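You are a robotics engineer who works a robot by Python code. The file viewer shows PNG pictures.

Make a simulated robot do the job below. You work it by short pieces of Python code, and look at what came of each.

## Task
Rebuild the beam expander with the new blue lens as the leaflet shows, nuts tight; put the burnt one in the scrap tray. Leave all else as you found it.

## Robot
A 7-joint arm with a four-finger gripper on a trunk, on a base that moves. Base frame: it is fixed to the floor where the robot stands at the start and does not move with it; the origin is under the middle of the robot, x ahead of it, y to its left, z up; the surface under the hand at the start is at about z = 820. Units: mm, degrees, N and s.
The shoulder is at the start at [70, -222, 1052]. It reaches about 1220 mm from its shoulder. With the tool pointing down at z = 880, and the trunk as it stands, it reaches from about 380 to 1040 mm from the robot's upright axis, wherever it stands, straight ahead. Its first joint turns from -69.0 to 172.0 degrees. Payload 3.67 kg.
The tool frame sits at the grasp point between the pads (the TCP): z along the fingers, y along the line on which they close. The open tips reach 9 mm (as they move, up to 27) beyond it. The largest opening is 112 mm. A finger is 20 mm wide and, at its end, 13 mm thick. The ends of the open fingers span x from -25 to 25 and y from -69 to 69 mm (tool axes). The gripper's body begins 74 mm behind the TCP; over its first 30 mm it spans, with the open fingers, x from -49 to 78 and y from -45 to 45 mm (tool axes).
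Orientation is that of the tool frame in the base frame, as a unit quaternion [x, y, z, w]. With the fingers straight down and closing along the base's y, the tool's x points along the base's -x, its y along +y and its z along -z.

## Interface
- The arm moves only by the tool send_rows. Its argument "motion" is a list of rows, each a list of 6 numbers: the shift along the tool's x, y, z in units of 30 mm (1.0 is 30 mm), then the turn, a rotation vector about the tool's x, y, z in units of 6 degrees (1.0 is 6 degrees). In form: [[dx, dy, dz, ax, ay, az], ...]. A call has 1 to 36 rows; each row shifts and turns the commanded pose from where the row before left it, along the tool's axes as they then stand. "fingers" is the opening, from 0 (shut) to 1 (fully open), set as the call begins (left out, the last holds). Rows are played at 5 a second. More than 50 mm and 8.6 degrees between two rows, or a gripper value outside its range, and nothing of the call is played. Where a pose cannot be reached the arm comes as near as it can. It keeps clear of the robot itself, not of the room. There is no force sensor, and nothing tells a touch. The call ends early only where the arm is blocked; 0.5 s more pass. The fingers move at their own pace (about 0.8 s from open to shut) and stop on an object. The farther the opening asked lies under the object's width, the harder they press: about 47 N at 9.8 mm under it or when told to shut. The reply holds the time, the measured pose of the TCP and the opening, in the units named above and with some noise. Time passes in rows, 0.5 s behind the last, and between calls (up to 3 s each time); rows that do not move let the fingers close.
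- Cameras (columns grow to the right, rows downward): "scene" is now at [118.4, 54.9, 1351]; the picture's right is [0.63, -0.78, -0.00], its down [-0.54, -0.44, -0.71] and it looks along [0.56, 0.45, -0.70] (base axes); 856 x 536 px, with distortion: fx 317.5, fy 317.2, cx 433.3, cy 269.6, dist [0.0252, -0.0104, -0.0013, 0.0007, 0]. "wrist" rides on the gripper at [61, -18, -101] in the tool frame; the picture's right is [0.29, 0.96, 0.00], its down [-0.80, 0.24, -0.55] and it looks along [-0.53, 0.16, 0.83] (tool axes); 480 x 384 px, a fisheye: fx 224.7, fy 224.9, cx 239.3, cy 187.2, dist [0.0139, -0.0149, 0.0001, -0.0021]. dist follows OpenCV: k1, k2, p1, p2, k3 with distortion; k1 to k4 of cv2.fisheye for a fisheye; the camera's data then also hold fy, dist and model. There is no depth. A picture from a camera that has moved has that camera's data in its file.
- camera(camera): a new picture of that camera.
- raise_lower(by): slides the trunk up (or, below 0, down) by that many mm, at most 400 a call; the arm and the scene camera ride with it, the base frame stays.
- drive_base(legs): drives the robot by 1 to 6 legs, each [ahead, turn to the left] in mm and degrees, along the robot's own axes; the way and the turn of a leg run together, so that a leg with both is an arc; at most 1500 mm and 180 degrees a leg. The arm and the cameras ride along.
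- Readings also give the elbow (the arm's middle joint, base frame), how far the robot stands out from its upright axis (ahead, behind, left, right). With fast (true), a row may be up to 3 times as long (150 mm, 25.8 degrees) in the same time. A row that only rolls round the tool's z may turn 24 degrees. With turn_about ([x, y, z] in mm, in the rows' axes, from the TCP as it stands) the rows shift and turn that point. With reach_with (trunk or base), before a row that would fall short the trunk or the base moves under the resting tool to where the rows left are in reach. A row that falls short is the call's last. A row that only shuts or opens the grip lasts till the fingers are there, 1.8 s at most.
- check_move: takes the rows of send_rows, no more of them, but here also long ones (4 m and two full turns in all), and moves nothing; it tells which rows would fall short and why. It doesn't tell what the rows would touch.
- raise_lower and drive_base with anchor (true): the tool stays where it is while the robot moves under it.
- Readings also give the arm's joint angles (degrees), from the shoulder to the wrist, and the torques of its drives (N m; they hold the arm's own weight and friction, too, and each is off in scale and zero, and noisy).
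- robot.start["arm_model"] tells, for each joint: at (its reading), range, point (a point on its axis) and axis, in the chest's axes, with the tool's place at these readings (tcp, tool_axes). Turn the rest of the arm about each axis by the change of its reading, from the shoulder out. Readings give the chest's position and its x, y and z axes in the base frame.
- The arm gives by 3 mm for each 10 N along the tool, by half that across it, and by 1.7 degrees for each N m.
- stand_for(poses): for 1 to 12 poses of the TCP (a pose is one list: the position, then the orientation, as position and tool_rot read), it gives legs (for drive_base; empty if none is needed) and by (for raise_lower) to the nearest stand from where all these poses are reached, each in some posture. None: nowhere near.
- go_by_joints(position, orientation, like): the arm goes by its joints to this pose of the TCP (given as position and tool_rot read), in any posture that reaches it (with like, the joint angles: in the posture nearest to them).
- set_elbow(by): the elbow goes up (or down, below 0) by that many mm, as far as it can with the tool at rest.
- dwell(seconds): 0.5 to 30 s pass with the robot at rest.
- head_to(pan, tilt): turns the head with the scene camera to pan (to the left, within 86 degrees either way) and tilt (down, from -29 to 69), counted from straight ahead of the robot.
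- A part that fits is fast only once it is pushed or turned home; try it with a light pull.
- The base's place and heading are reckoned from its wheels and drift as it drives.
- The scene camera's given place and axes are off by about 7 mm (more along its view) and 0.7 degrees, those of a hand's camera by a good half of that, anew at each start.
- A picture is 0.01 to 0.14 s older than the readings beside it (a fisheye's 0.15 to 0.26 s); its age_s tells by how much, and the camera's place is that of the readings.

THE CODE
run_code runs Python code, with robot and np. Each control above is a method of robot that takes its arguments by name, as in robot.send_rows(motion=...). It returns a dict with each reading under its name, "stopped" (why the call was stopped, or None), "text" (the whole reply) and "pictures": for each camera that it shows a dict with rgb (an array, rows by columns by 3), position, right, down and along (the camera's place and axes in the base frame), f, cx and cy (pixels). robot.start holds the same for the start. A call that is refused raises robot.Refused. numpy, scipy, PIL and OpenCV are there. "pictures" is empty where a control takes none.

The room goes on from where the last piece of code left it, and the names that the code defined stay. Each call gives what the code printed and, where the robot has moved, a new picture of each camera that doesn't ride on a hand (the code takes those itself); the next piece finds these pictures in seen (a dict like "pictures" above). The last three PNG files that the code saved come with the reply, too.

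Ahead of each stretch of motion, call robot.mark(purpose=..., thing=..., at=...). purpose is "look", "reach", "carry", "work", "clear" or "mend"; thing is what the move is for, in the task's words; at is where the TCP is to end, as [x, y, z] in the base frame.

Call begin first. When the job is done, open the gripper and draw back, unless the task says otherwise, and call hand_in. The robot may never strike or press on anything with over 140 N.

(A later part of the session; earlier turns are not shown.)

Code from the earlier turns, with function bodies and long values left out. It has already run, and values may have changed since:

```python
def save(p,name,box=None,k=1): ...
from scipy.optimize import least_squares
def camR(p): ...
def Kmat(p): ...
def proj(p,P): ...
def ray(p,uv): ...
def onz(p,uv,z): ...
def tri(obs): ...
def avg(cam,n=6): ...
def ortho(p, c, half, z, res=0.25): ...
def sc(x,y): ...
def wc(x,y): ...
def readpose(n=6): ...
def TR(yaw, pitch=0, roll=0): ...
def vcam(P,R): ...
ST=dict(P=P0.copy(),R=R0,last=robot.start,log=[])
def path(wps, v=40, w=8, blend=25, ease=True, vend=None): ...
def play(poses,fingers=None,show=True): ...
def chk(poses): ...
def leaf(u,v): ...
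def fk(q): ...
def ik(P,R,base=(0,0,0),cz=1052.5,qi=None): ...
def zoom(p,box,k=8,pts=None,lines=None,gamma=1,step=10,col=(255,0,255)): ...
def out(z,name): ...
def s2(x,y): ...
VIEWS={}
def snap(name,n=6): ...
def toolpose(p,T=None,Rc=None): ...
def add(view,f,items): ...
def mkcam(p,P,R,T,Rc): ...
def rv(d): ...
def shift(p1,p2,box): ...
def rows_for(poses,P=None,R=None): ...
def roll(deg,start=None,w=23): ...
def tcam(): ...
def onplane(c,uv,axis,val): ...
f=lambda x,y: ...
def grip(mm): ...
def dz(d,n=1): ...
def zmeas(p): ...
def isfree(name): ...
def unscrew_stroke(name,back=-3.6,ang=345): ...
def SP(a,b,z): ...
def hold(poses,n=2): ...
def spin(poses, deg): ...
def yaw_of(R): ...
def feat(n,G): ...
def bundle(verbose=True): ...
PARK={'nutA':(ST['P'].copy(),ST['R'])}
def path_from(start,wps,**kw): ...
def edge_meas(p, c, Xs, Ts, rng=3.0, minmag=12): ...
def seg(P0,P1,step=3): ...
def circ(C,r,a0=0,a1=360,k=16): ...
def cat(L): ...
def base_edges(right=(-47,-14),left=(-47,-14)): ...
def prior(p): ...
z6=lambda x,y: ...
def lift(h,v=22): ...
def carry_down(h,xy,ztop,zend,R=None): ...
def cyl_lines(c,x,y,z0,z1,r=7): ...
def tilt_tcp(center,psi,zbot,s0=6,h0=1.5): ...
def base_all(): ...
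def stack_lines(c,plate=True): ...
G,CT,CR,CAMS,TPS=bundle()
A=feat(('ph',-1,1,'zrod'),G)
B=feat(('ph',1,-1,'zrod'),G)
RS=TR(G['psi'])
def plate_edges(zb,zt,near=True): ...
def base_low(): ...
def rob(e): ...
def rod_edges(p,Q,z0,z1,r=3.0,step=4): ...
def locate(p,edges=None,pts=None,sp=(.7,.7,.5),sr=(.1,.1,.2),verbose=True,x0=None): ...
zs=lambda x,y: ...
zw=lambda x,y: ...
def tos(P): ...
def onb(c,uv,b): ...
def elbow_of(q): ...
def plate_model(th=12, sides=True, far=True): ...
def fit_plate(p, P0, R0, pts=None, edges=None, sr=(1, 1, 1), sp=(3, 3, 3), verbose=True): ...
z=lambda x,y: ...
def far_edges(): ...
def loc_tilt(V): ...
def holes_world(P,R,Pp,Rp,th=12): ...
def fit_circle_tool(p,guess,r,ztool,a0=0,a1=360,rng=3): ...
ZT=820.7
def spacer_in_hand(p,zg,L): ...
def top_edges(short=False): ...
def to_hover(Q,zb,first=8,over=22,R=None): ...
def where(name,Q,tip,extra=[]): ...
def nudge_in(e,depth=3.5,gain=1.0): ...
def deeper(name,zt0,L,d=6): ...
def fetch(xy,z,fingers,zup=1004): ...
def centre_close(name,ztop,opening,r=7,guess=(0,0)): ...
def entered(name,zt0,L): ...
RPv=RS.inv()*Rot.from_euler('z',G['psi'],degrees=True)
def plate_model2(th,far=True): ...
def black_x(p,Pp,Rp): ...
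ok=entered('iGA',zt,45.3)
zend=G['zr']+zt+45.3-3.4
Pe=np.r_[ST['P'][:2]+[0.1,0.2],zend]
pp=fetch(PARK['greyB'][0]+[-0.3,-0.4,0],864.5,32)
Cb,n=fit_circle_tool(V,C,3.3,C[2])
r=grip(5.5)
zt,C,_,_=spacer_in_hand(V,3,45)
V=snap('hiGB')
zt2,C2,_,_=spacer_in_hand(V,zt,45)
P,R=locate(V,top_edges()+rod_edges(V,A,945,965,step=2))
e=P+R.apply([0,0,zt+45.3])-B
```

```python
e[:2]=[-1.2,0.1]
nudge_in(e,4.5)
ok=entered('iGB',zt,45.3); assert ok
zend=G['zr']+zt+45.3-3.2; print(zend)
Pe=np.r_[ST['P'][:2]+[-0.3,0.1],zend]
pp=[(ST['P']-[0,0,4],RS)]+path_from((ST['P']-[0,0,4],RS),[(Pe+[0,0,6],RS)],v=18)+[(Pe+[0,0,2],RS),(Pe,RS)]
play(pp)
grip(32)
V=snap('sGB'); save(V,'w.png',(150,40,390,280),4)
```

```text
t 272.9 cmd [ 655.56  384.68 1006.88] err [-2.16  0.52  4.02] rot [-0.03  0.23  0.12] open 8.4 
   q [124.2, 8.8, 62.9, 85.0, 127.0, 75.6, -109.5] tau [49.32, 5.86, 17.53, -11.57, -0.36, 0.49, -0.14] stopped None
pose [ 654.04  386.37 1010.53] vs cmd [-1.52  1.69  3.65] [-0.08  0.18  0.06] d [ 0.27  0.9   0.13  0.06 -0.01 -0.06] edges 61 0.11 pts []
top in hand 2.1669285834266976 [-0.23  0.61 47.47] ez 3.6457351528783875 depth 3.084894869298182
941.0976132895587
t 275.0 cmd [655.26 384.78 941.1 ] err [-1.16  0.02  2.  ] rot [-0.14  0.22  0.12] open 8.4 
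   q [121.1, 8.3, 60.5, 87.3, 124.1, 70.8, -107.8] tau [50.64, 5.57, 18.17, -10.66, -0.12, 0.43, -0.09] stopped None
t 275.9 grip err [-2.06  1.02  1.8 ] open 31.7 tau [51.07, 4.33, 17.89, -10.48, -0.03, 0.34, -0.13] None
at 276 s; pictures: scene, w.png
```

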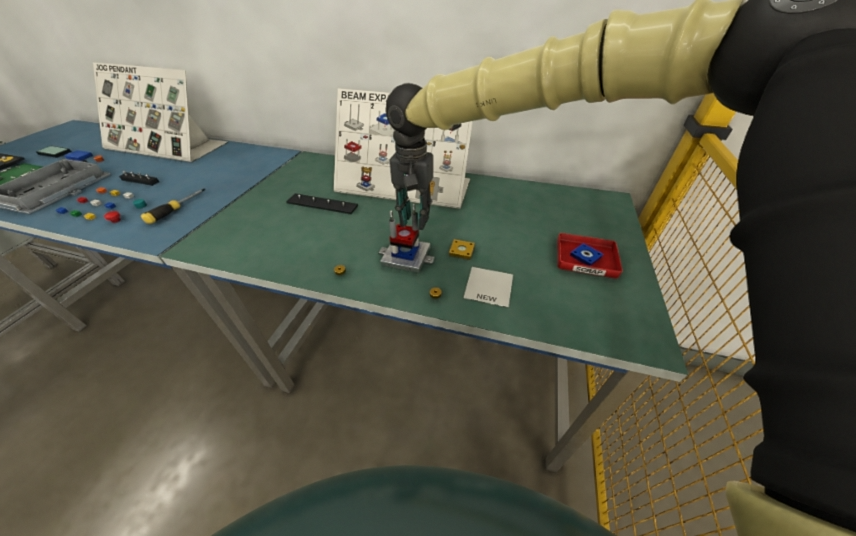

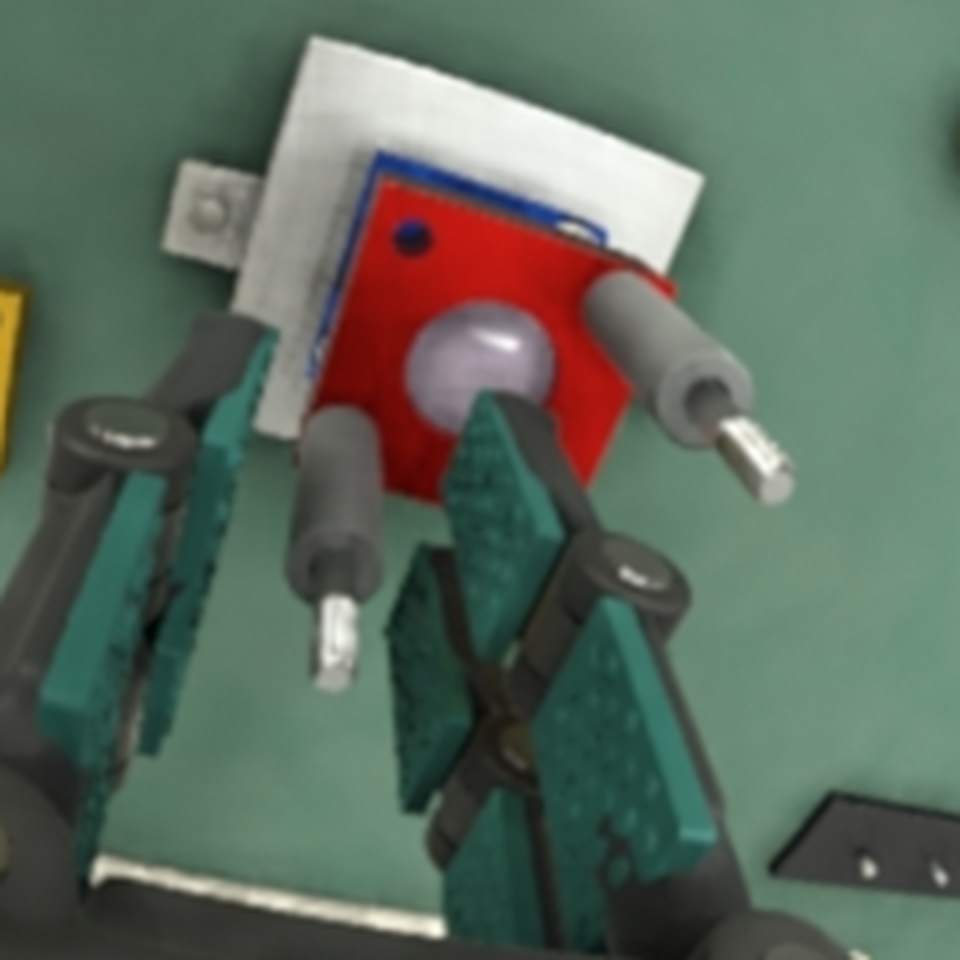

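```python
robot.mark(purpose='reach',thing='yellow lens',at=[716,284,848])
pp=fetch(PARK['yellow'][0]+[0.3,0,0],845.8,72)
play(pp[:4],show=False); r=play(hold(pp[4:],1),fingers=72); print(tos(r['elbow']))
V=snap('aY')
Py,Ry=fit_plate(VIEWS['pY'],np.array([0,0,14.]),RPv,None,plate_model2(12),sr=(.3,.3,.5))
Pp,Rp=fit_plate(V,Py+[0,0,1.5],Ry,None,plate_model2(12),sr=(.3,.3,.5))
Pl,Rl=locate(VIEWS['gY'],top_edges()); HY=holes_world(Pl,Rl,Py,Ry,12); print('ref holes - rods',HY[0]-A,HY[1]-B)
out(zoom(V,(170,90,310,230),6,V['ppts']),'a.png')
```

```text
t 279.8 cmd [717.68 282.92 845.8 ] err [-1.48  0.58  2.8 ] rot [-0.01  0.11  0.12] open 72.1 
   q [116.7, 17.7, 54.7, 93.3, 116.7, 64.7, -111.1] tau [52.78, 0.45, 19.04, -8.5, 0.02, 0.32, -0.17] stopped None
[-129.17 -532.81 1261.6 ]
plate in hand [-0.36 -0.14 13.42] x [ 0.36 -0.14  0.58 -0.02 -0.21  0.02] edges 94 0.21 pts []
plate in hand [-0.9   0.18 17.5 ] x [ 0.53  0.33 -2.58 -0.03 -0.05 -0.15] edges 94 0.16 pts []
pose [629.53 401.33 967.92] vs cmd [-1.12  1.92  1.42] [ 0.02  0.18 -0.16] d [ 0.34  0.57 -0.    0.03 -0.01 -0.05] edges 63 0.14 pts []
ref holes - rods [  0.52  -0.1  -23.65] [  0.68  -0.28 -23.65]
at 280 s; pictures: scene, a.png
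```

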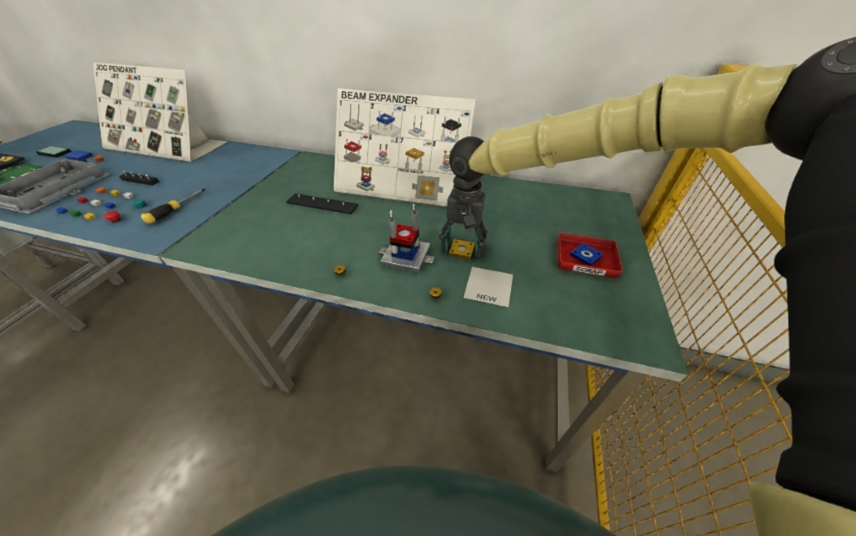

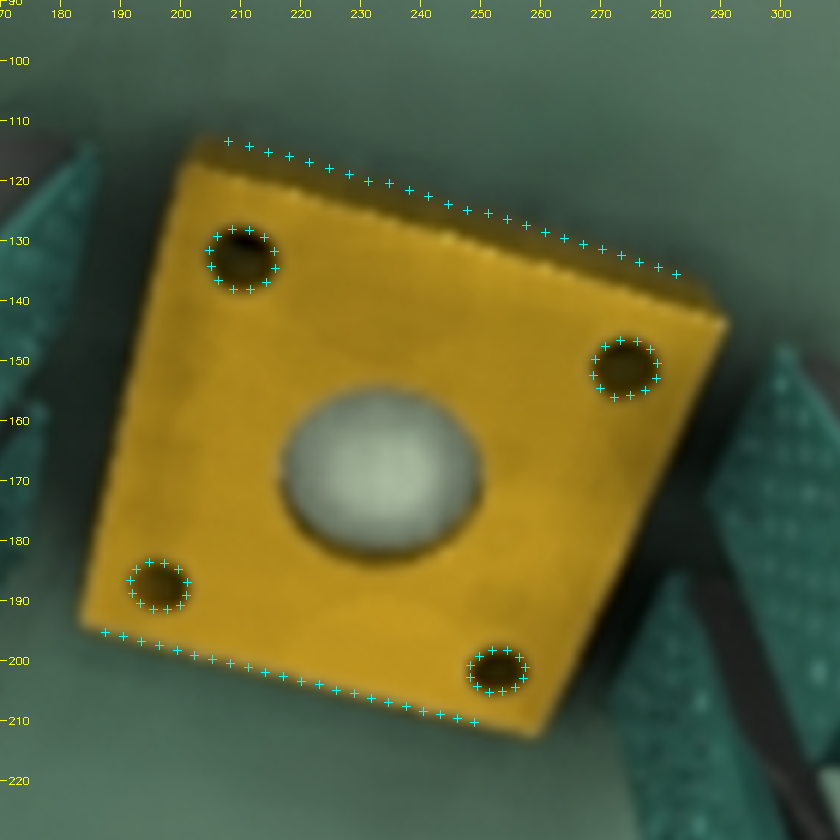

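```python
r=grip(0); assert 54<r['opening']<58
V=snap('gY2'); Pp,Rp=fit_plate(V,Pp,Rp,None,plate_model2(12),sr=(.3,.3,.5))
robot.mark(purpose='carry',thing='yellow lens',at=[629,401,971])
OFF=np.array([-1.8,2.0,2.5])
Q=SP(0,0,0)-np.r_[RS.apply(Pp)[:2],0]+[0.55,0.1,0]
play(to_hover(Q,Pp[2]+12))
V=snap('hiY'); Pp,Rp=fit_plate(V,Pp,Rp,None,plate_model2(12),sr=(.3,.3,.5))
P,R=locate(V,top_edges()); HN=holes_world(P,R,Pp,Rp,12); print('holes - rods',HN[0]-A,HN[1]-B)
out(zoom(V,(160,50,320,240),5.5,np.vstack([V['epts'],V['ppts']]),stack_lines(V['cam'])[2:],gamma=.8),'a.png')
```

```text
t 281.2 grip err [-1.58 -0.42  2.9 ] open 56.0 tau [51.41, -0.2, 18.97, -9.24, 0.1, 0.43, -0.23] None
plate in hand [-0.73 -0.08 17.72] x [-0.16 -0.27 -0.22 -0.03 -0.13  0.05] edges 94 0.2 pts []
t 284.5 cmd [630.88 399.48 997.37] err [-1.88  1.22  3.83] rot [0.1  0.13 0.12] open 56.0 
   q [124.2, 7.3, 63.4, 86.5, 126.8, 74.2, -106.8] tau [50.37, 6.88, 18.66, -11.68, -0.05, 0.38, -0.15] stopped None
plate in hand [-0.63 -0.09 17.76] x [-0.11 -0.01 -0.04 -0.05 -0.01  0.05] edges 89 0.26 pts []
pose [ 629.22  401.15 1001.28] vs cmd [-1.66  1.66  3.91] [0.03 0.11 0.07] d [ 0.09 -0.06  0.09 -0.   -0.   -0.02] edges 63 0.11 pts []
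holes - rods [ 0.51 -0.22  5.24] [ 0.72 -0.3   5.5 ]
at 285 s; pictures: scene, a.png
```

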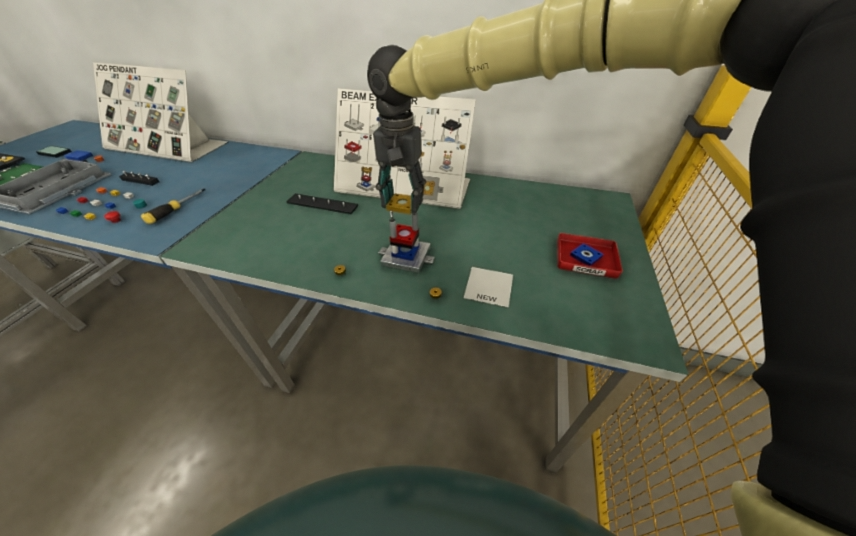

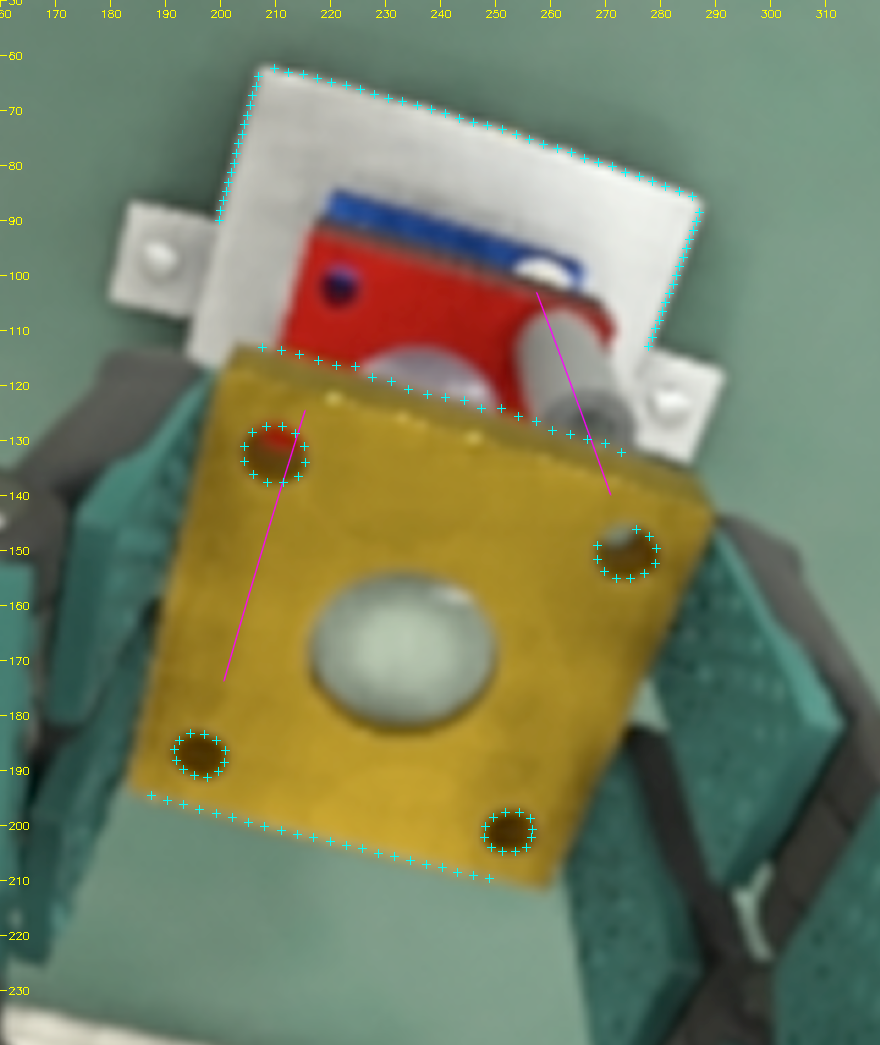

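```python
nudge_in(np.array([0.1,-0.3,5.35]),4.5)
V=snap('iY'); P,R=locate(V,top_edges()); HN=holes_world(P,R,Pp,Rp,12); print('holes - rods',HN[0]-A,HN[1]-B)
assert HN[0][2]-A[2]<-2.8
zend=G['zy']+Pp[2]-4.6; print(zend)
Pe=np.r_[ST['P'][:2],zend]; D=ST['P'][2]-zend
play(hold([(Pe+[0,0,z],RS) for z in (D-4,D-10,6,2.5,0)],1))
V=snap('sY'); P,R=locate(V,top_edges()); print('top of yellow',(P+R.apply(Pp))[2],G['zy'])
out(np.hstack([zoom(VIEWS['gY'],(170,60,320,240),4.2),zoom(V,(170,60,320,240),4.2)]),'a.png')
```

```text
t 285.6 cmd [630.78 399.78 987.52] err [-1.28  1.12  2.98] rot [0.1  0.13 0.12] open 56.0 
   q [123.6, 7.2, 63.1, 86.8, 126.3, 73.5, -106.5] tau [49.6, 5.71, 18.61, -11.8, 0.14, 0.32, -0.11] stopped None
pose [629.04 401.61 991.32] vs cmd [-1.74  1.83  3.8 ] [0.05 0.13 0.1 ] d [-0.09  0.47  0.49  0.03  0.02 -0.01] edges 63 0.17 pts []
holes - rods [ 0.31  0.24 -4.71] [ 0.54  0.19 -4.47]
966.7447762092104
t 286.9 cmd [630.78 399.78 966.74] err [-1.38  0.52  4.16] rot [0.1  0.13 0.12] open 56.0 
   q [123.1, 6.9, 61.9, 87.4, 126.0, 71.7, -106.3] tau [47.39, 6.74, 16.91, -10.65, -0.04, 0.34, -0.15] stopped None
pose [629.17 401.61 971.59] vs cmd [-1.62  1.83  4.84] [0.08 0.09 0.09] d [ 0.2   0.9   0.33  0.05 -0.   -0.01] edges 63 0.19 pts []
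top of yellow 953.8238222724747 953.5818492913629
at 287 s; pictures: scene, a.png
```

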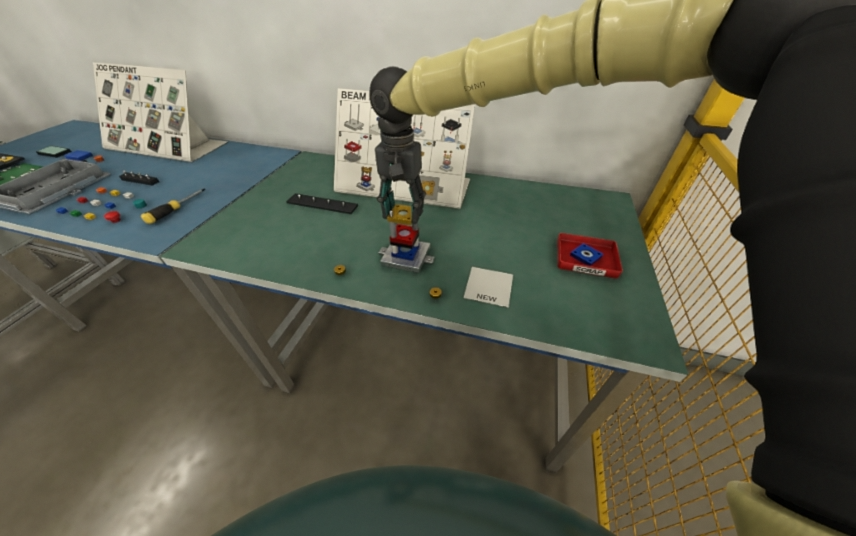

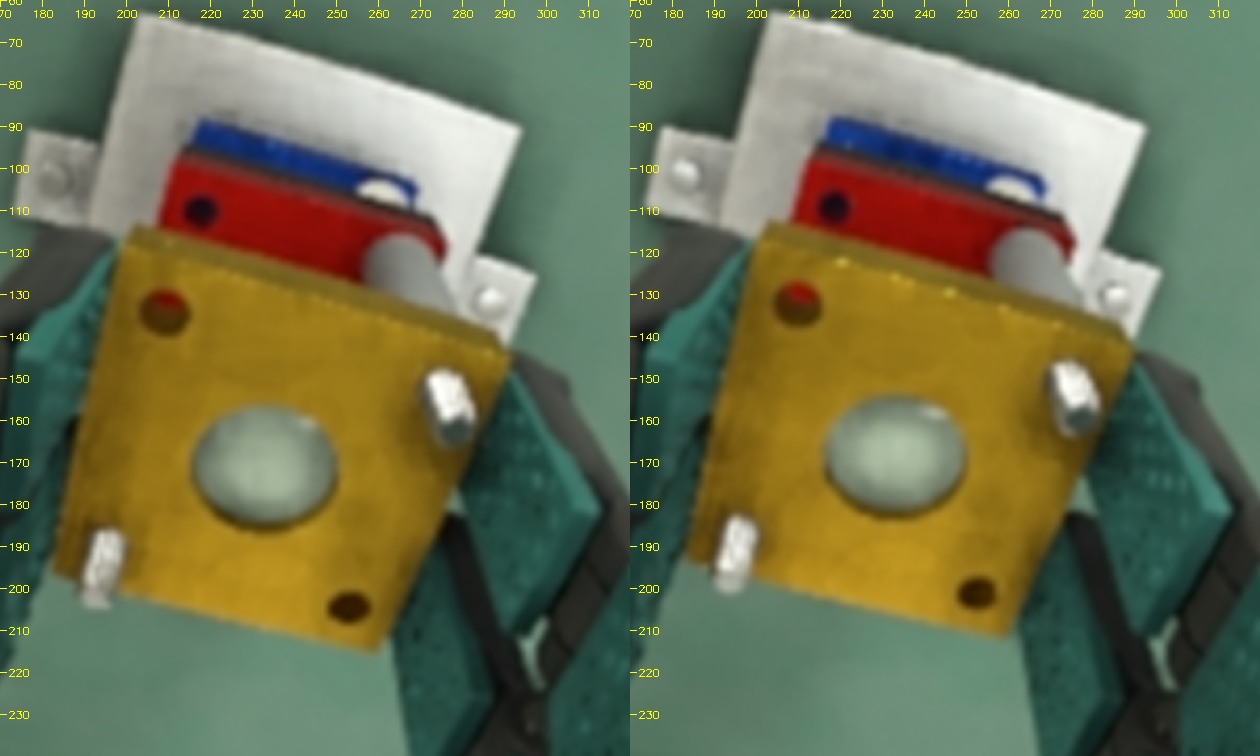

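```python
robot.mark(purpose='clear',thing='yellow lens',at=[629,401,1005])
grip(70)
pp=fetch(PARK['nutB'][0],847.8,40); print(np.array([tos(p) for p,_ in pp])[::2])
play(pp[:3],show=False)
robot.mark(purpose='reach',thing='nut',at=[544,272,851])
r=play(hold(pp[3:],1),fingers=40); print(tos(r['elbow']))
V=snap('aNB'); zt=prior(V)[0][2]+0.7-(ZT+14.4)
C,n=fit_circle_tool(V,(0,0),12.8,zt,70,290,rng=4.5); Cb,n2=fit_circle_tool(V,C,3.2,zt); print(C,Cb,n,n2)
out(zoom(V,(195,120,285,220),6,None,[proj(tcam(),circ(C,12.8,0,359.9,40)[0])],gamma=.7),'a.png')
```

```text
t 288.0 grip err [-2.38 -0.08  3.56] open 70.4 tau [49.48, 6.02, 18.14, -11.89, -0.02, 0.29, -0.2] None
[[   1.11   -1.97  972.26]
 [   1.06   -2.02 1004.96]
 [ -38.01  -40.   1009.54]
 [ -85.31  -85.98  997.9 ]
 [-109.05 -109.05  958.09]
 [-109.85 -109.83  890.88]
 [-109.85 -109.83  856.8 ]
 [-109.85 -109.83  847.8 ]]
t 291.7 cmd [546.09 270.28 847.8 ] err [-2.99  1.42  2.9 ] rot [0.1  0.13 0.12] open 40.6 
   q [124.3, 15.5, 54.7, 113.8, 115.0, 57.0, -92.3] tau [44.93, 2.2, 17.41, -8.1, -0.03, 0.27, -0.15] stopped None
[-159.2  -514.51 1320.2 ]
[ 1.35 -0.19 15.58] [ 1.1  -0.24 15.58] 24 24
at 292 s; pictures: scene, a.png
```

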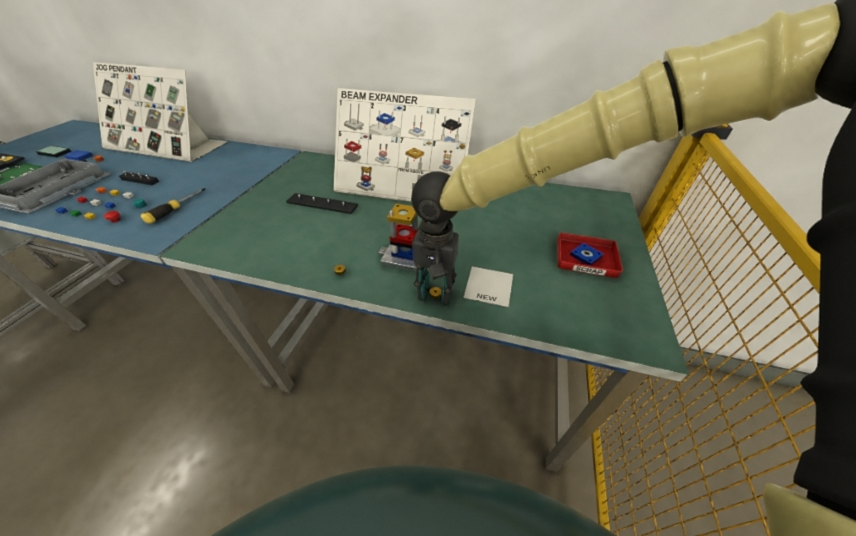

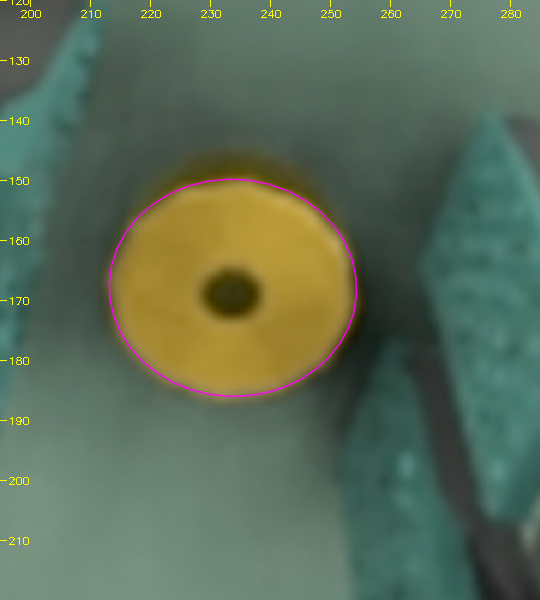

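```python
def nut_in_hand(p,zg):
    c=tcam(); x=np.array([0.,zg])
    for it in range(3):
        X,T=circ([0,x[0],x[1]],3.2,0,360,20); n,q,ok=edge_meas(p,c,X,T,rng=3 if it==0 else 1.6,minmag=3)
        s=least_squares(lambda d: rob(((proj(c,X[ok]+[0,d[0],d[1]])-q[ok])*n[ok]).sum(1)/.4),[0.,0.]); x+=s.x
    return x
d=ST['R'].apply([0.7,-0.2,0])
r=play([(ST['P']+d,RS)]*3,fingers=0); assert 20<r['opening']<26
V=snap('gNB'); yn,zn=nut_in_hand(V,17); print(yn,zn,'ref',nut_in_hand(VIEWS['pB'],16),nut_in_hand(VIEWS['pA'],16))
OFF=np.array([-1.8,1.7,3.2])
robot.mark(purpose='carry',thing='nut',at=[653,386,989])
play(to_hover(B,zn+14.4))
V=snap('hiNB'); print(nut_in_hand(V,zn))
P,R=locate(V,top_edges()+rod_edges(V,A,956,965,step=1.5)); e=P+R.apply([0,0,zn+14.4])-B; print(e)
out(zoom(V,(190,30,340,200),6,np.vstack([V['epts'],proj(V['cam'],[A,B])]),None,gamma=.8),'a.png')
```

```text
t 293.0 cmd [545.45 269.93 847.8 ] err [-1.75  0.27  4.1 ] rot [0.1  0.13 0.12] open 21.5 
   q [124.3, 15.6, 54.7, 114.0, 115.0, 57.0, -92.2] tau [44.28, 1.32, 17.3, -8.24, 0.05, 0.22, -0.1] stopped None
-0.05931754486893572 16.278000493251547 ref [-0.22 14.21] [-0.05 14.94]
t 296.5 cmd [654.86 384.68 997.62] err [-1.86 -0.08  1.68] rot [0.1  0.13 0.12] open 21.5 
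   q [123.8, 9.0, 62.8, 85.8, 126.3, 74.7, -108.9] tau [50.4, 4.07, 18.35, -11.79, 0.1, 0.47, -0.13] stopped None
[-0.02 16.36]
pose [ 652.44  385.16 1000.34] vs cmd [-2.42  0.48  2.72] [0.04 0.06 0.09] d [ 0.38  0.45  0.24  0.02 -0.09 -0.04] edges 69 0.35 pts []
[-0.65 -1.2   3.52]
at 297 s; pictures: scene, a.png
```

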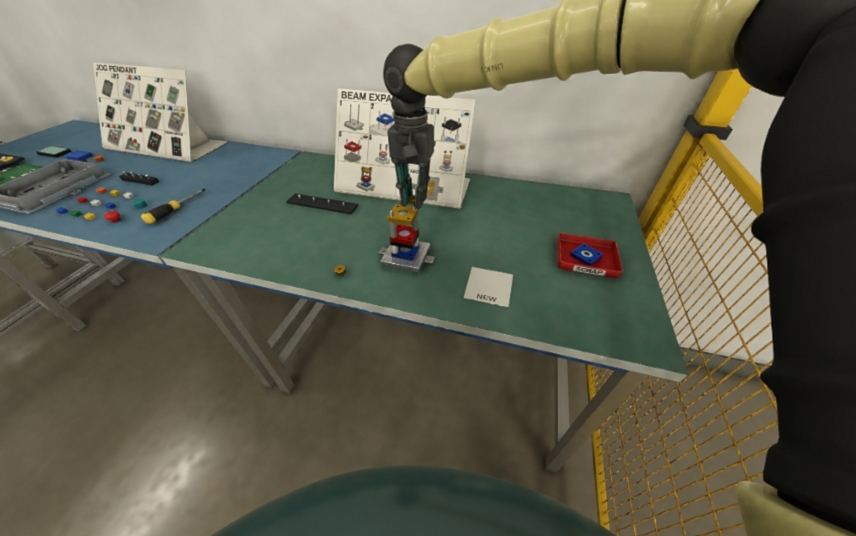

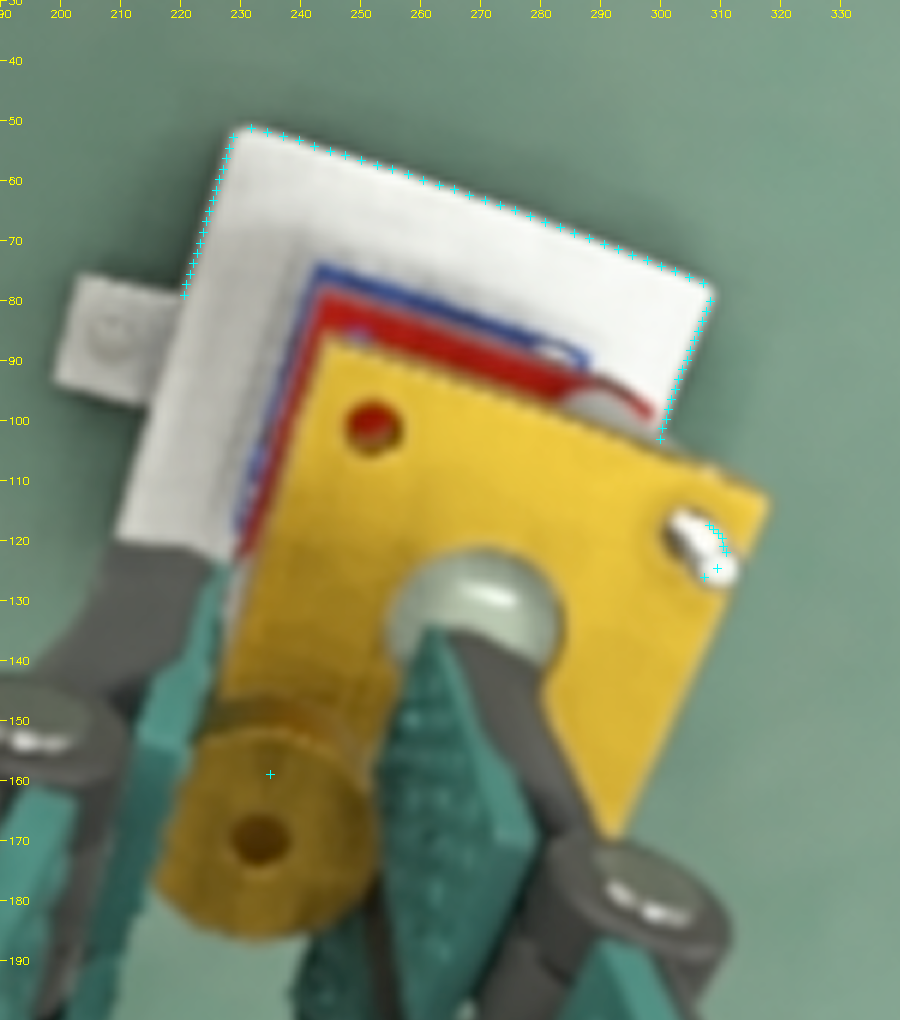

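```python
nudge_in(np.array([-0.7,-1.2,3.5]),4.0)
V=snap('iNB'); print(nut_in_hand(V,zn))
P,R=locate(V,top_edges()); e=P+R.apply([0,0,zn+14.4])-B; print(e)
```

```text
t 297.8 cmd [655.56 385.88 990.12] err [-2.36  0.72  2.38] rot [0.1  0.13 0.12] open 21.5 
   q [123.8, 8.5, 61.8, 85.7, 126.8, 73.8, -109.2] tau [49.68, 5.81, 18.14, -11.55, -0.03, 0.32, -0.12] stopped None
[-0.04 16.31]
pose [653.09 387.   993.16] vs cmd [-2.47  1.12  3.03] [0.03 0.13 0.05] d [ 0.48  0.17  0.01  0.01 -0.02 -0.05] edges 62 0.13 pts []
[-0.04  0.64 -3.67]
at 298 s; pictures: scene
```

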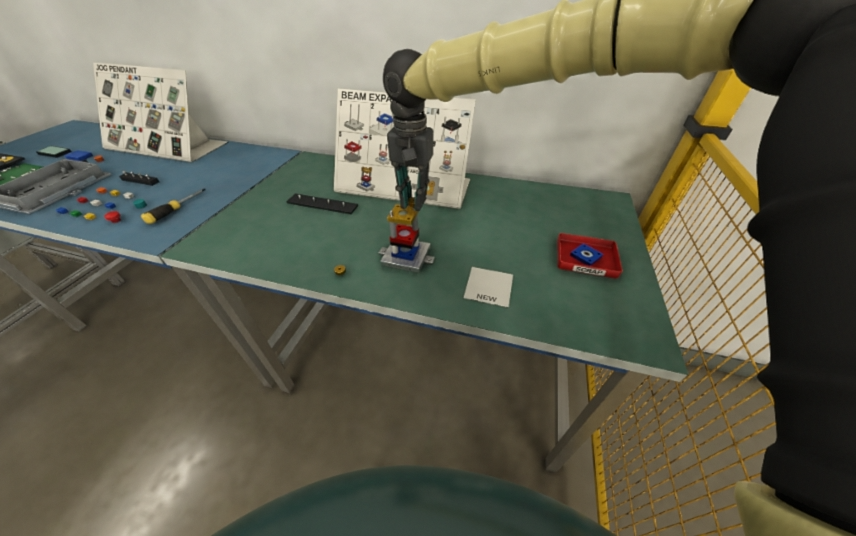

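```python
robot.mark(purpose='work',thing='far nut',at=[653,386,984])
P=ST['P']+[0,-0.5,0]
play(hold([(P+[0,0,-z],RS) for z in (2.5,5,7)],1))
V=snap('tNB0'); Pv,R=locate(V,top_edges()); print('nut top',Pv[2]-zn)
r=play(hold(roll(265),1)); print(r['text'].split('\n')[7])
V=snap('tNB1'); print(prior(V)[0][2]-zn, nut_in_hand(V,zn))
out(np.hstack([zoom(VIEWS['tNB0'],(170,90,300,240),5),zoom(V,(170,90,300,240),5)]),'a.png')
```

```text
t 298.6 cmd [655.56 385.38 983.12] err [-2.26 -0.18  5.48] rot [0.1  0.13 0.12] open 21.5 
   q [123.6, 8.5, 61.7, 85.9, 126.5, 73.6, -109.1] tau [46.04, 3.23, 17.23, -11.03, 0.2, -0.06, -0.15] stopped None
pose [653.21 386.41 989.09] vs cmd [-2.35  1.03  5.96] [0.06 0.18 0.08] d [-0.12  0.16  0.19  0.01  0.02 -0.04] edges 62 0.18 pts []
nut top 972.8107022380058
t 301.6 cmd [655.56 385.38 983.12] err [-2.56  0.22  3.98] rot [ 0.02 -0.16 -0.06] open 21.5 
   q [141.1, -7.4, 33.9, 86.1, 161.5, 58.3, 133.9] tau [42.03, 12.2, 7.62, -15.37, 0.0, 0.27, -0.25] stopped None
joints allow a turn about the tool's z of: [40.0, -330.0]
971.2383814247628 [ 0.13 16.18]
at 302 s; pictures: scene, a.png
```

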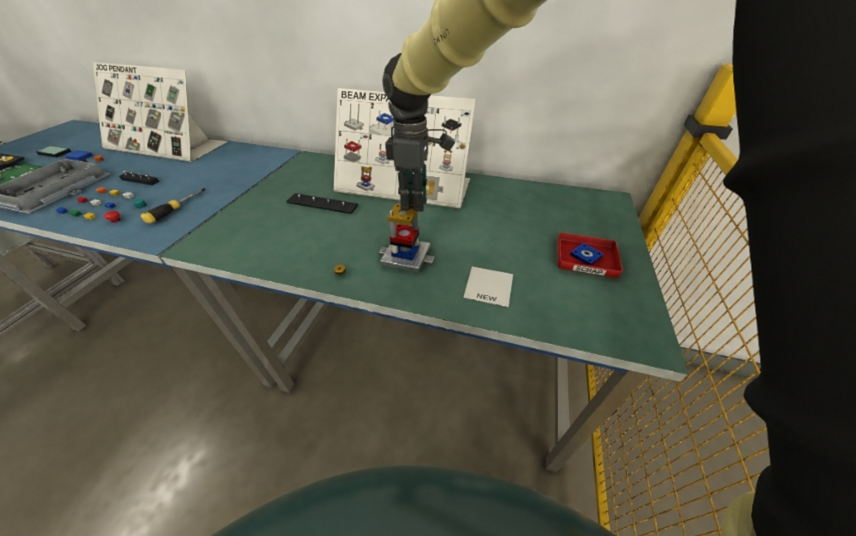

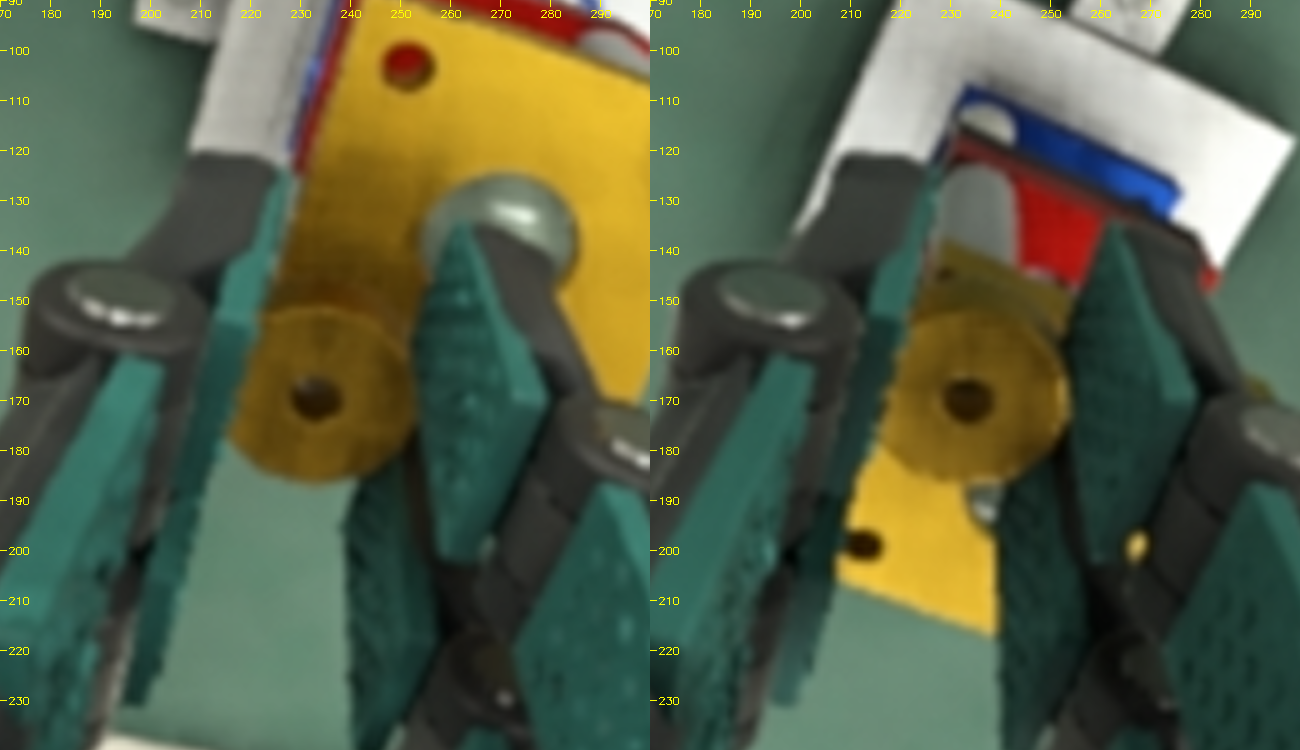

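```python
def vis_edges(p):
    c=mkcam(p,*prior(p),CT,CR); h=G['hb']; z=G['zb']; cs=[(-1,-1),(-1,1),(1,1),(1,-1),(-1,-1)]; L=[]
    for (a0,b0),(a1,b1) in zip(cs[:-1],cs[1:]):
        X,T=seg(SP(a0*h,b0*h,z),SP(a1*h,b1*h,z),2.5); X,T=X[1:-1],T[1:-1]
        u=proj(c,X); keep=u[:,1]<116+np.clip(u[:,0]-233,0,100)*.3
        Xs=tos(X); keep&=~((np.abs(Xs[:,0])<14)&(np.abs(Xs[:,1])>45))
        for t in np.linspace(.05,.6,14):
            Y=tos(X+t*(c['position']-X)); keep&=~((np.abs(Y[:,0])<34)&(np.abs(Y[:,1])<34)&(Y[:,2]<970))
        if keep.any(): L.append((X[keep],T[keep]))
    return L
def nut_height(name,zg):
    V=snap(name); P,R=locate(V,vis_edges(V),sp=(.7,.7,.7),sr=(.1,.1,.6),verbose=False); y,z=nut_in_hand(V,zg)
    print(name,'tcp',P,'in hand',round(z,2),'nut top',round(P[2]-z,2),'n',len(V['epts'])); return P[2]-z,z,V
for k in ('v4','uB0','uA2','tNB1'):
    p=VIEWS[k]; P,R=locate(p,vis_edges(p),sp=(.7,.7,.7),sr=(.1,.1,2),verbose=False); print(k,P[2]-nut_in_hand(p,16)[1])
def screw_stroke(back,fwd,name,dzz=-0.6,g=0):
    grip(34); play(roll(-back),show=False); grip(g)
    pp=dz(dzz) if dzz else []
    play(hold(pp+roll(fwd,pp[-1] if pp else None),1)); return nut_height(name,15)
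h,zh,V=screw_stroke(325,342,'tNB2')
h,zh,V=screw_stroke(342,342,'tNB3')
out(zoom(V,(170,30,330,240),4.5,V['epts']),'a.png')
```

```text
v4 966.5796020991588
uB0 964.2101842417584
uA2 971.3498087297394
tNB1 971.5970003808657
t 302.4 grip err [-2.06  0.82  3.58] open 33.6 tau [44.16, 12.78, 8.43, -16.61, -0.12, 0.42, -0.18] None
t 306.6 grip err [-2.76  0.12  2.98] open 22.4 tau [54.02, 1.17, 22.27, -5.32, 0.5, 0.33, -0.13] None
t 310.6 cmd [655.56 385.38 982.52] err [-2.16  1.72  2.28] rot [0.08 0.24 0.18] open 22.1 
   q [138.0, -3.5, 39.1, 86.2, 153.7, 60.0, 156.1] tau [47.35, 12.2, 10.85, -16.7, 0.18, 0.12, -0.13] stopped None
tNB2 tcp [653.52 386.56 985.26] in hand 14.51 nut top 970.75 n 50
t 311.2 grip err [-2.66  1.92  3.08] open 33.7 tau [45.48, 11.44, 10.78, -15.41, -0.04, 0.45, -0.14] None
t 315.4 grip err [-1.66  1.32  1.48] open 22.1 tau [54.19, 1.33, 22.0, -5.82, -0.16, -0.09, -0.15] None
t 319.9 cmd [655.56 385.38 981.92] err [-2.16  1.32  1.18] rot [-0.    0.    0.02] open 21.5 
   q [135.6, -0.8, 43.0, 86.4, 147.9, 61.7, 160.1] tau [52.48, 13.87, 12.06, -18.73, -0.93, 0.63, -0.18] stopped None
tNB3 tcp [653.21 386.68 983.74] in hand 14.45 nut top 969.29 n 50
at 320 s; pictures: scene, a.png
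```

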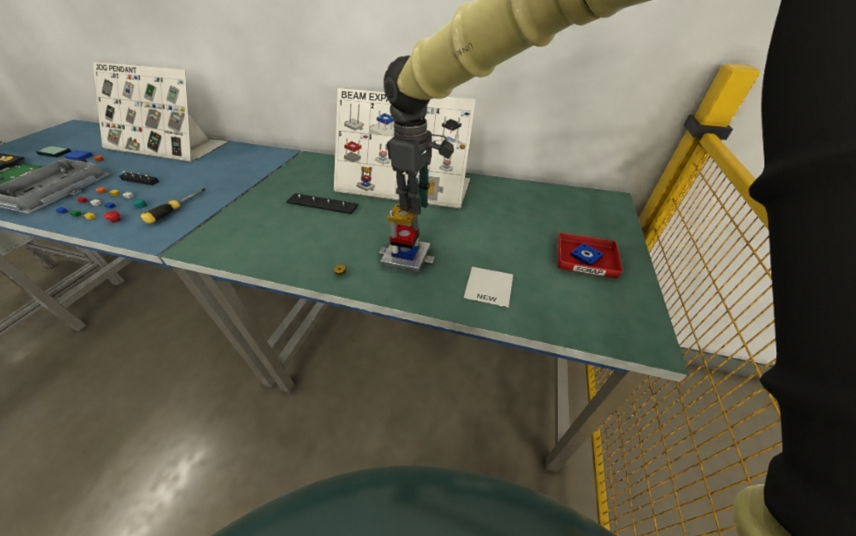

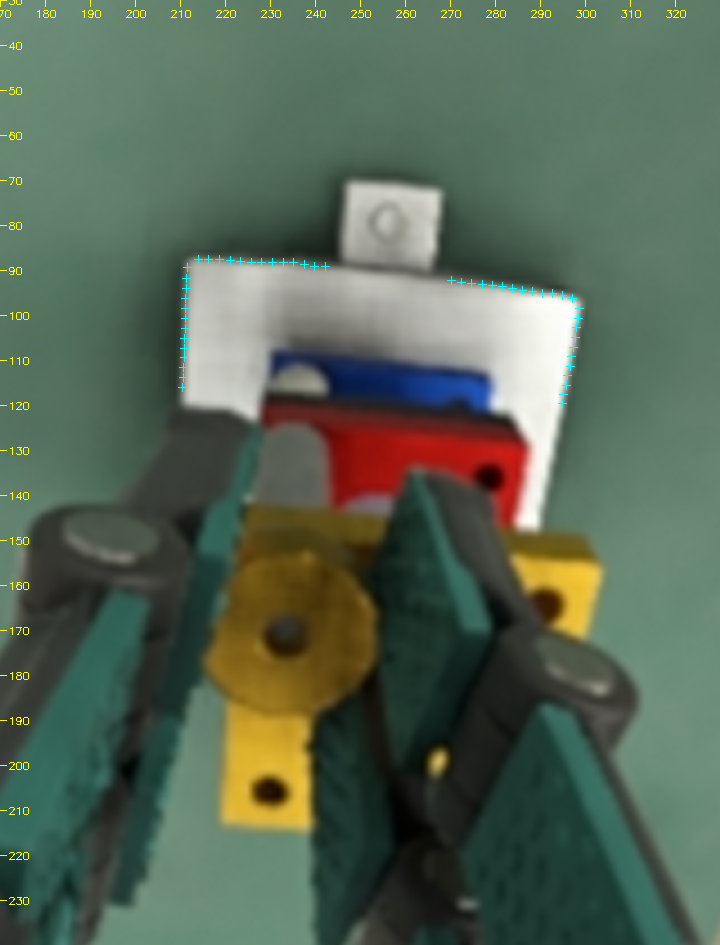

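```python
def screw_stroke(back,fwd,name,dzz=-0.6,g=0,pre=-1.2):
    grip(34); pp=dz(pre); play(pp+roll(-back,pp[-1]),show=False); grip(g)
    pp=dz(dzz) if dzz else []
    play(hold(pp+roll(fwd,pp[-1] if pp else None),1)); return nut_height(name,15)
h,zh,V=screw_stroke(342,342,'tNB4')
out(np.hstack([zoom(VIEWS['tNB3'],(190,120,290,220),6),zoom(V,(190,120,290,220),6)]),'a.png')
```

```text
t 321.4 grip err [-1.86  1.12  3.48] open 34.4 tau [46.9, 9.53, 12.55, -15.0, 0.01, 0.31, -0.1] None
t 325.9 grip err [-2.56  0.12  3.18] open 22.9 tau [52.56, 4.53, 20.87, -5.86, -0.51, 1.16, -0.19] None
t 329.7 cmd [655.56 385.38 980.12] err [-4.56  0.52  2.68] rot [ 0.16  0.   -0.14] open 22.9 
   q [134.8, -0.1, 44.1, 86.4, 146.2, 62.1, 161.3] tau [46.9, 9.69, 11.27, -15.28, -0.22, 0.88, -0.22] stopped None
tNB4 tcp [652.84 386.3  982.73] in hand 14.0 nut top 968.74 n 51
at 330 s; pictures: scene, a.png
```

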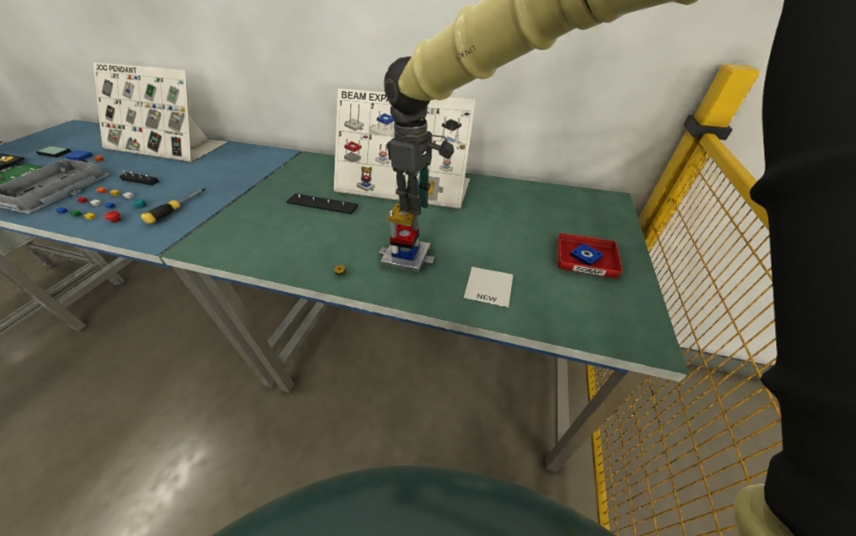

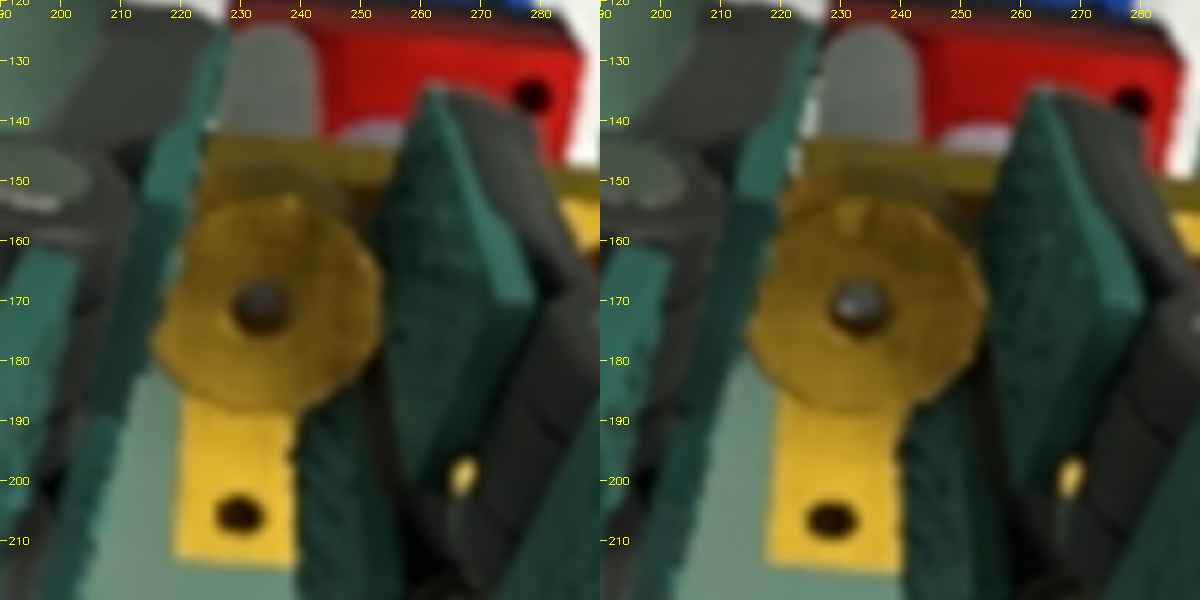

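```python
grip(34); pp=dz(-0.5); play(pp+roll(-342,pp[-1]),show=False); grip(0)
tot=0
for i in range(5):
    r=play(roll(68,w=18)); tot+=68
    t7=r['joint torques'][6]
    if abs(t7+0.15)>0.25: break
print(tot)
h,zh,V=nut_height('tNB5',14.5)
out(np.hstack([zoom(VIEWS['tNB4'],(190,120,290,220),6),zoom(V,(190,120,290,220),6)]),'a.png')
```

```text
t 330.6 grip err [-1.06  0.62  1.68] open 33.4 tau [46.91, 8.97, 12.78, -15.12, 0.14, 0.48, -0.06] None
t 335.2 grip err [-1.56  0.72  2.08] open 22.1 tau [53.33, 2.11, 21.5, -5.55, -0.15, 0.33, -0.14] None
t 336.8 cmd [655.56 385.38 979.62] err [-1.36  0.32  1.78] rot [ 0.35 -0.1  -0.27] open 21.7 
   q [108.3, 13.4, 82.4, 86.4, 108.0, 87.8, -92.9] tau [52.67, 3.17, 20.71, -6.94, -0.15, 0.6, -0.1] stopped None
t 338.2 cmd [655.56 385.38 979.62] err [-2.76  0.02  2.38] rot [-0.    0.    0.29] open 21.7 
   q [113.4, 12.4, 75.4, 86.2, 113.5, 83.0, -27.3] tau [52.51, 3.31, 20.4, -8.55, -0.25, 0.33, -0.12] stopped None
t 339.5 cmd [655.56 385.38 979.62] err [-2.86  0.22  1.88] rot [-0.05  0.1   0.81] open 22.1 
   q [119.4, 10.4, 67.1, 86.2, 120.8, 77.0, 37.1] tau [52.33, 6.3, 18.79, -11.78, -0.17, 0.62, 0.42] stopped None
204
tNB5 tcp [653.36 386.5  982.06] in hand 13.16 nut top 968.9 n 71
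at 340 s; pictures: scene, a.png
```

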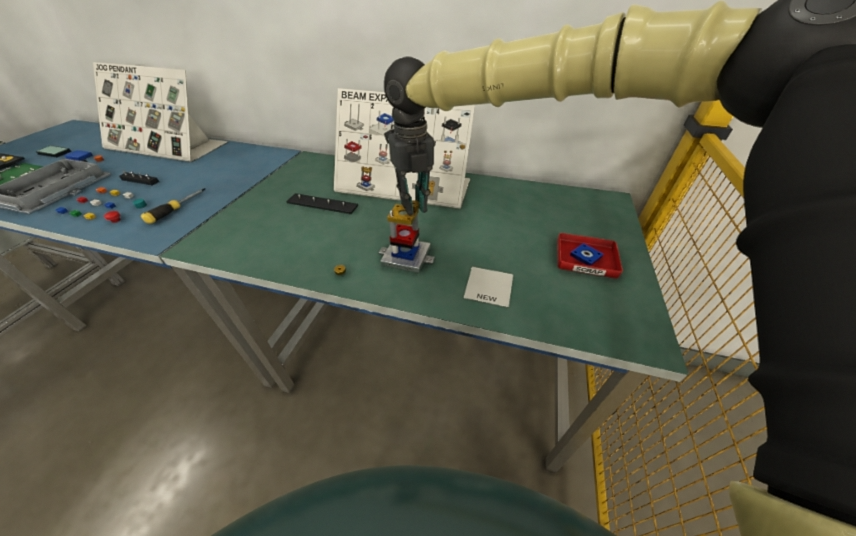

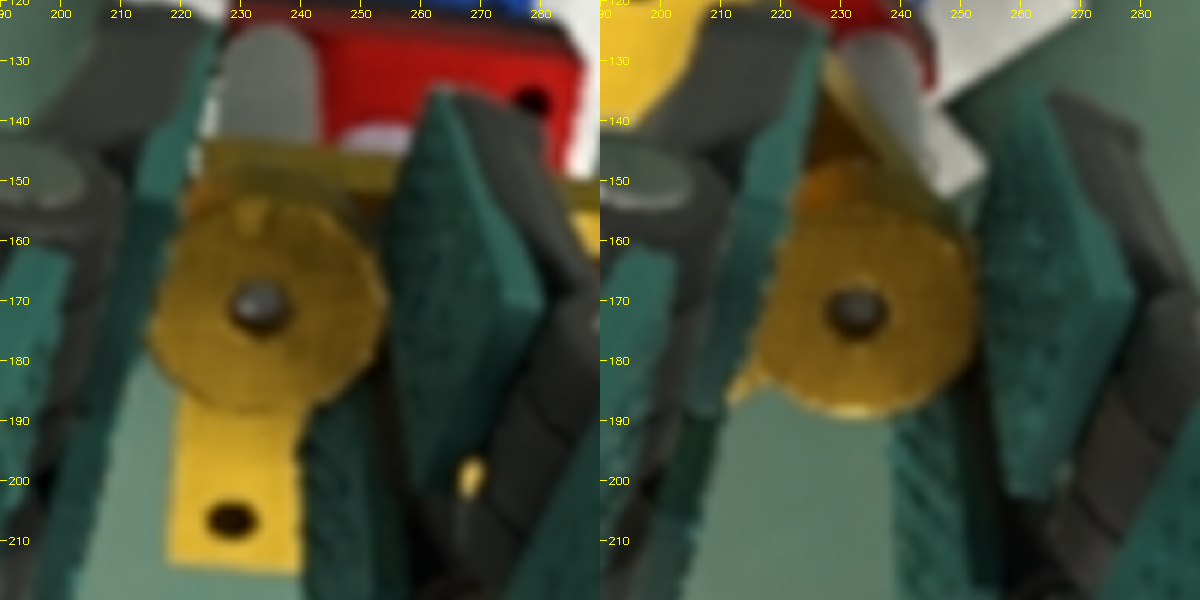

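```python
def poly_phase(p,z,a0=100,a1=262):
    # phase of the nut's 12 corners about the tool axis, from its outline
    c=tcam(); X,T=circ([0,0,z],12.7,a0,a1,70); n,q,ok=edge_meas(p,c,X,T,rng=2.2,minmag=4)
    Q=onplane(c,q[ok],2,z); a=np.arctan2(Q[:,1],Q[:,0]); r=np.hypot(Q[:,0],Q[:,1])
    M=np.c_[np.ones(len(a)),np.cos(a),np.sin(a),np.cos(12*a),np.sin(12*a)]; k=np.linalg.lstsq(M,r,rcond=None)[0]
    return round(np.degrees(np.arctan2(k[4],k[3]))/12%30,1),round(np.hypot(k[3],k[4]),2)
print(poly_phase(V,13.5))
r=play(hold(roll(20,w=8),1))
V2=snap('tNB6'); print(poly_phase(V2,13.5))
out(np.hstack([zoom(V,(205,140,265,200),10,gamma=.7),zoom(V2,(205,140,265,200),10,gamma=.7)]),'a.png')
```

```text
(np.float64(16.4), np.float64(0.13))
t 341.1 cmd [655.56 385.38 979.62] err [-2.76  0.22  1.88] rot [0.05 0.25 0.81] open 22.7 
   q [121.3, 9.5, 64.3, 86.2, 123.6, 75.0, 55.7] tau [52.46, 5.73, 19.43, -12.78, 0.25, 0.82, 0.4] stopped None
(np.float64(23.4), np.float64(0.15))
at 341 s; pictures: scene, a.png
```

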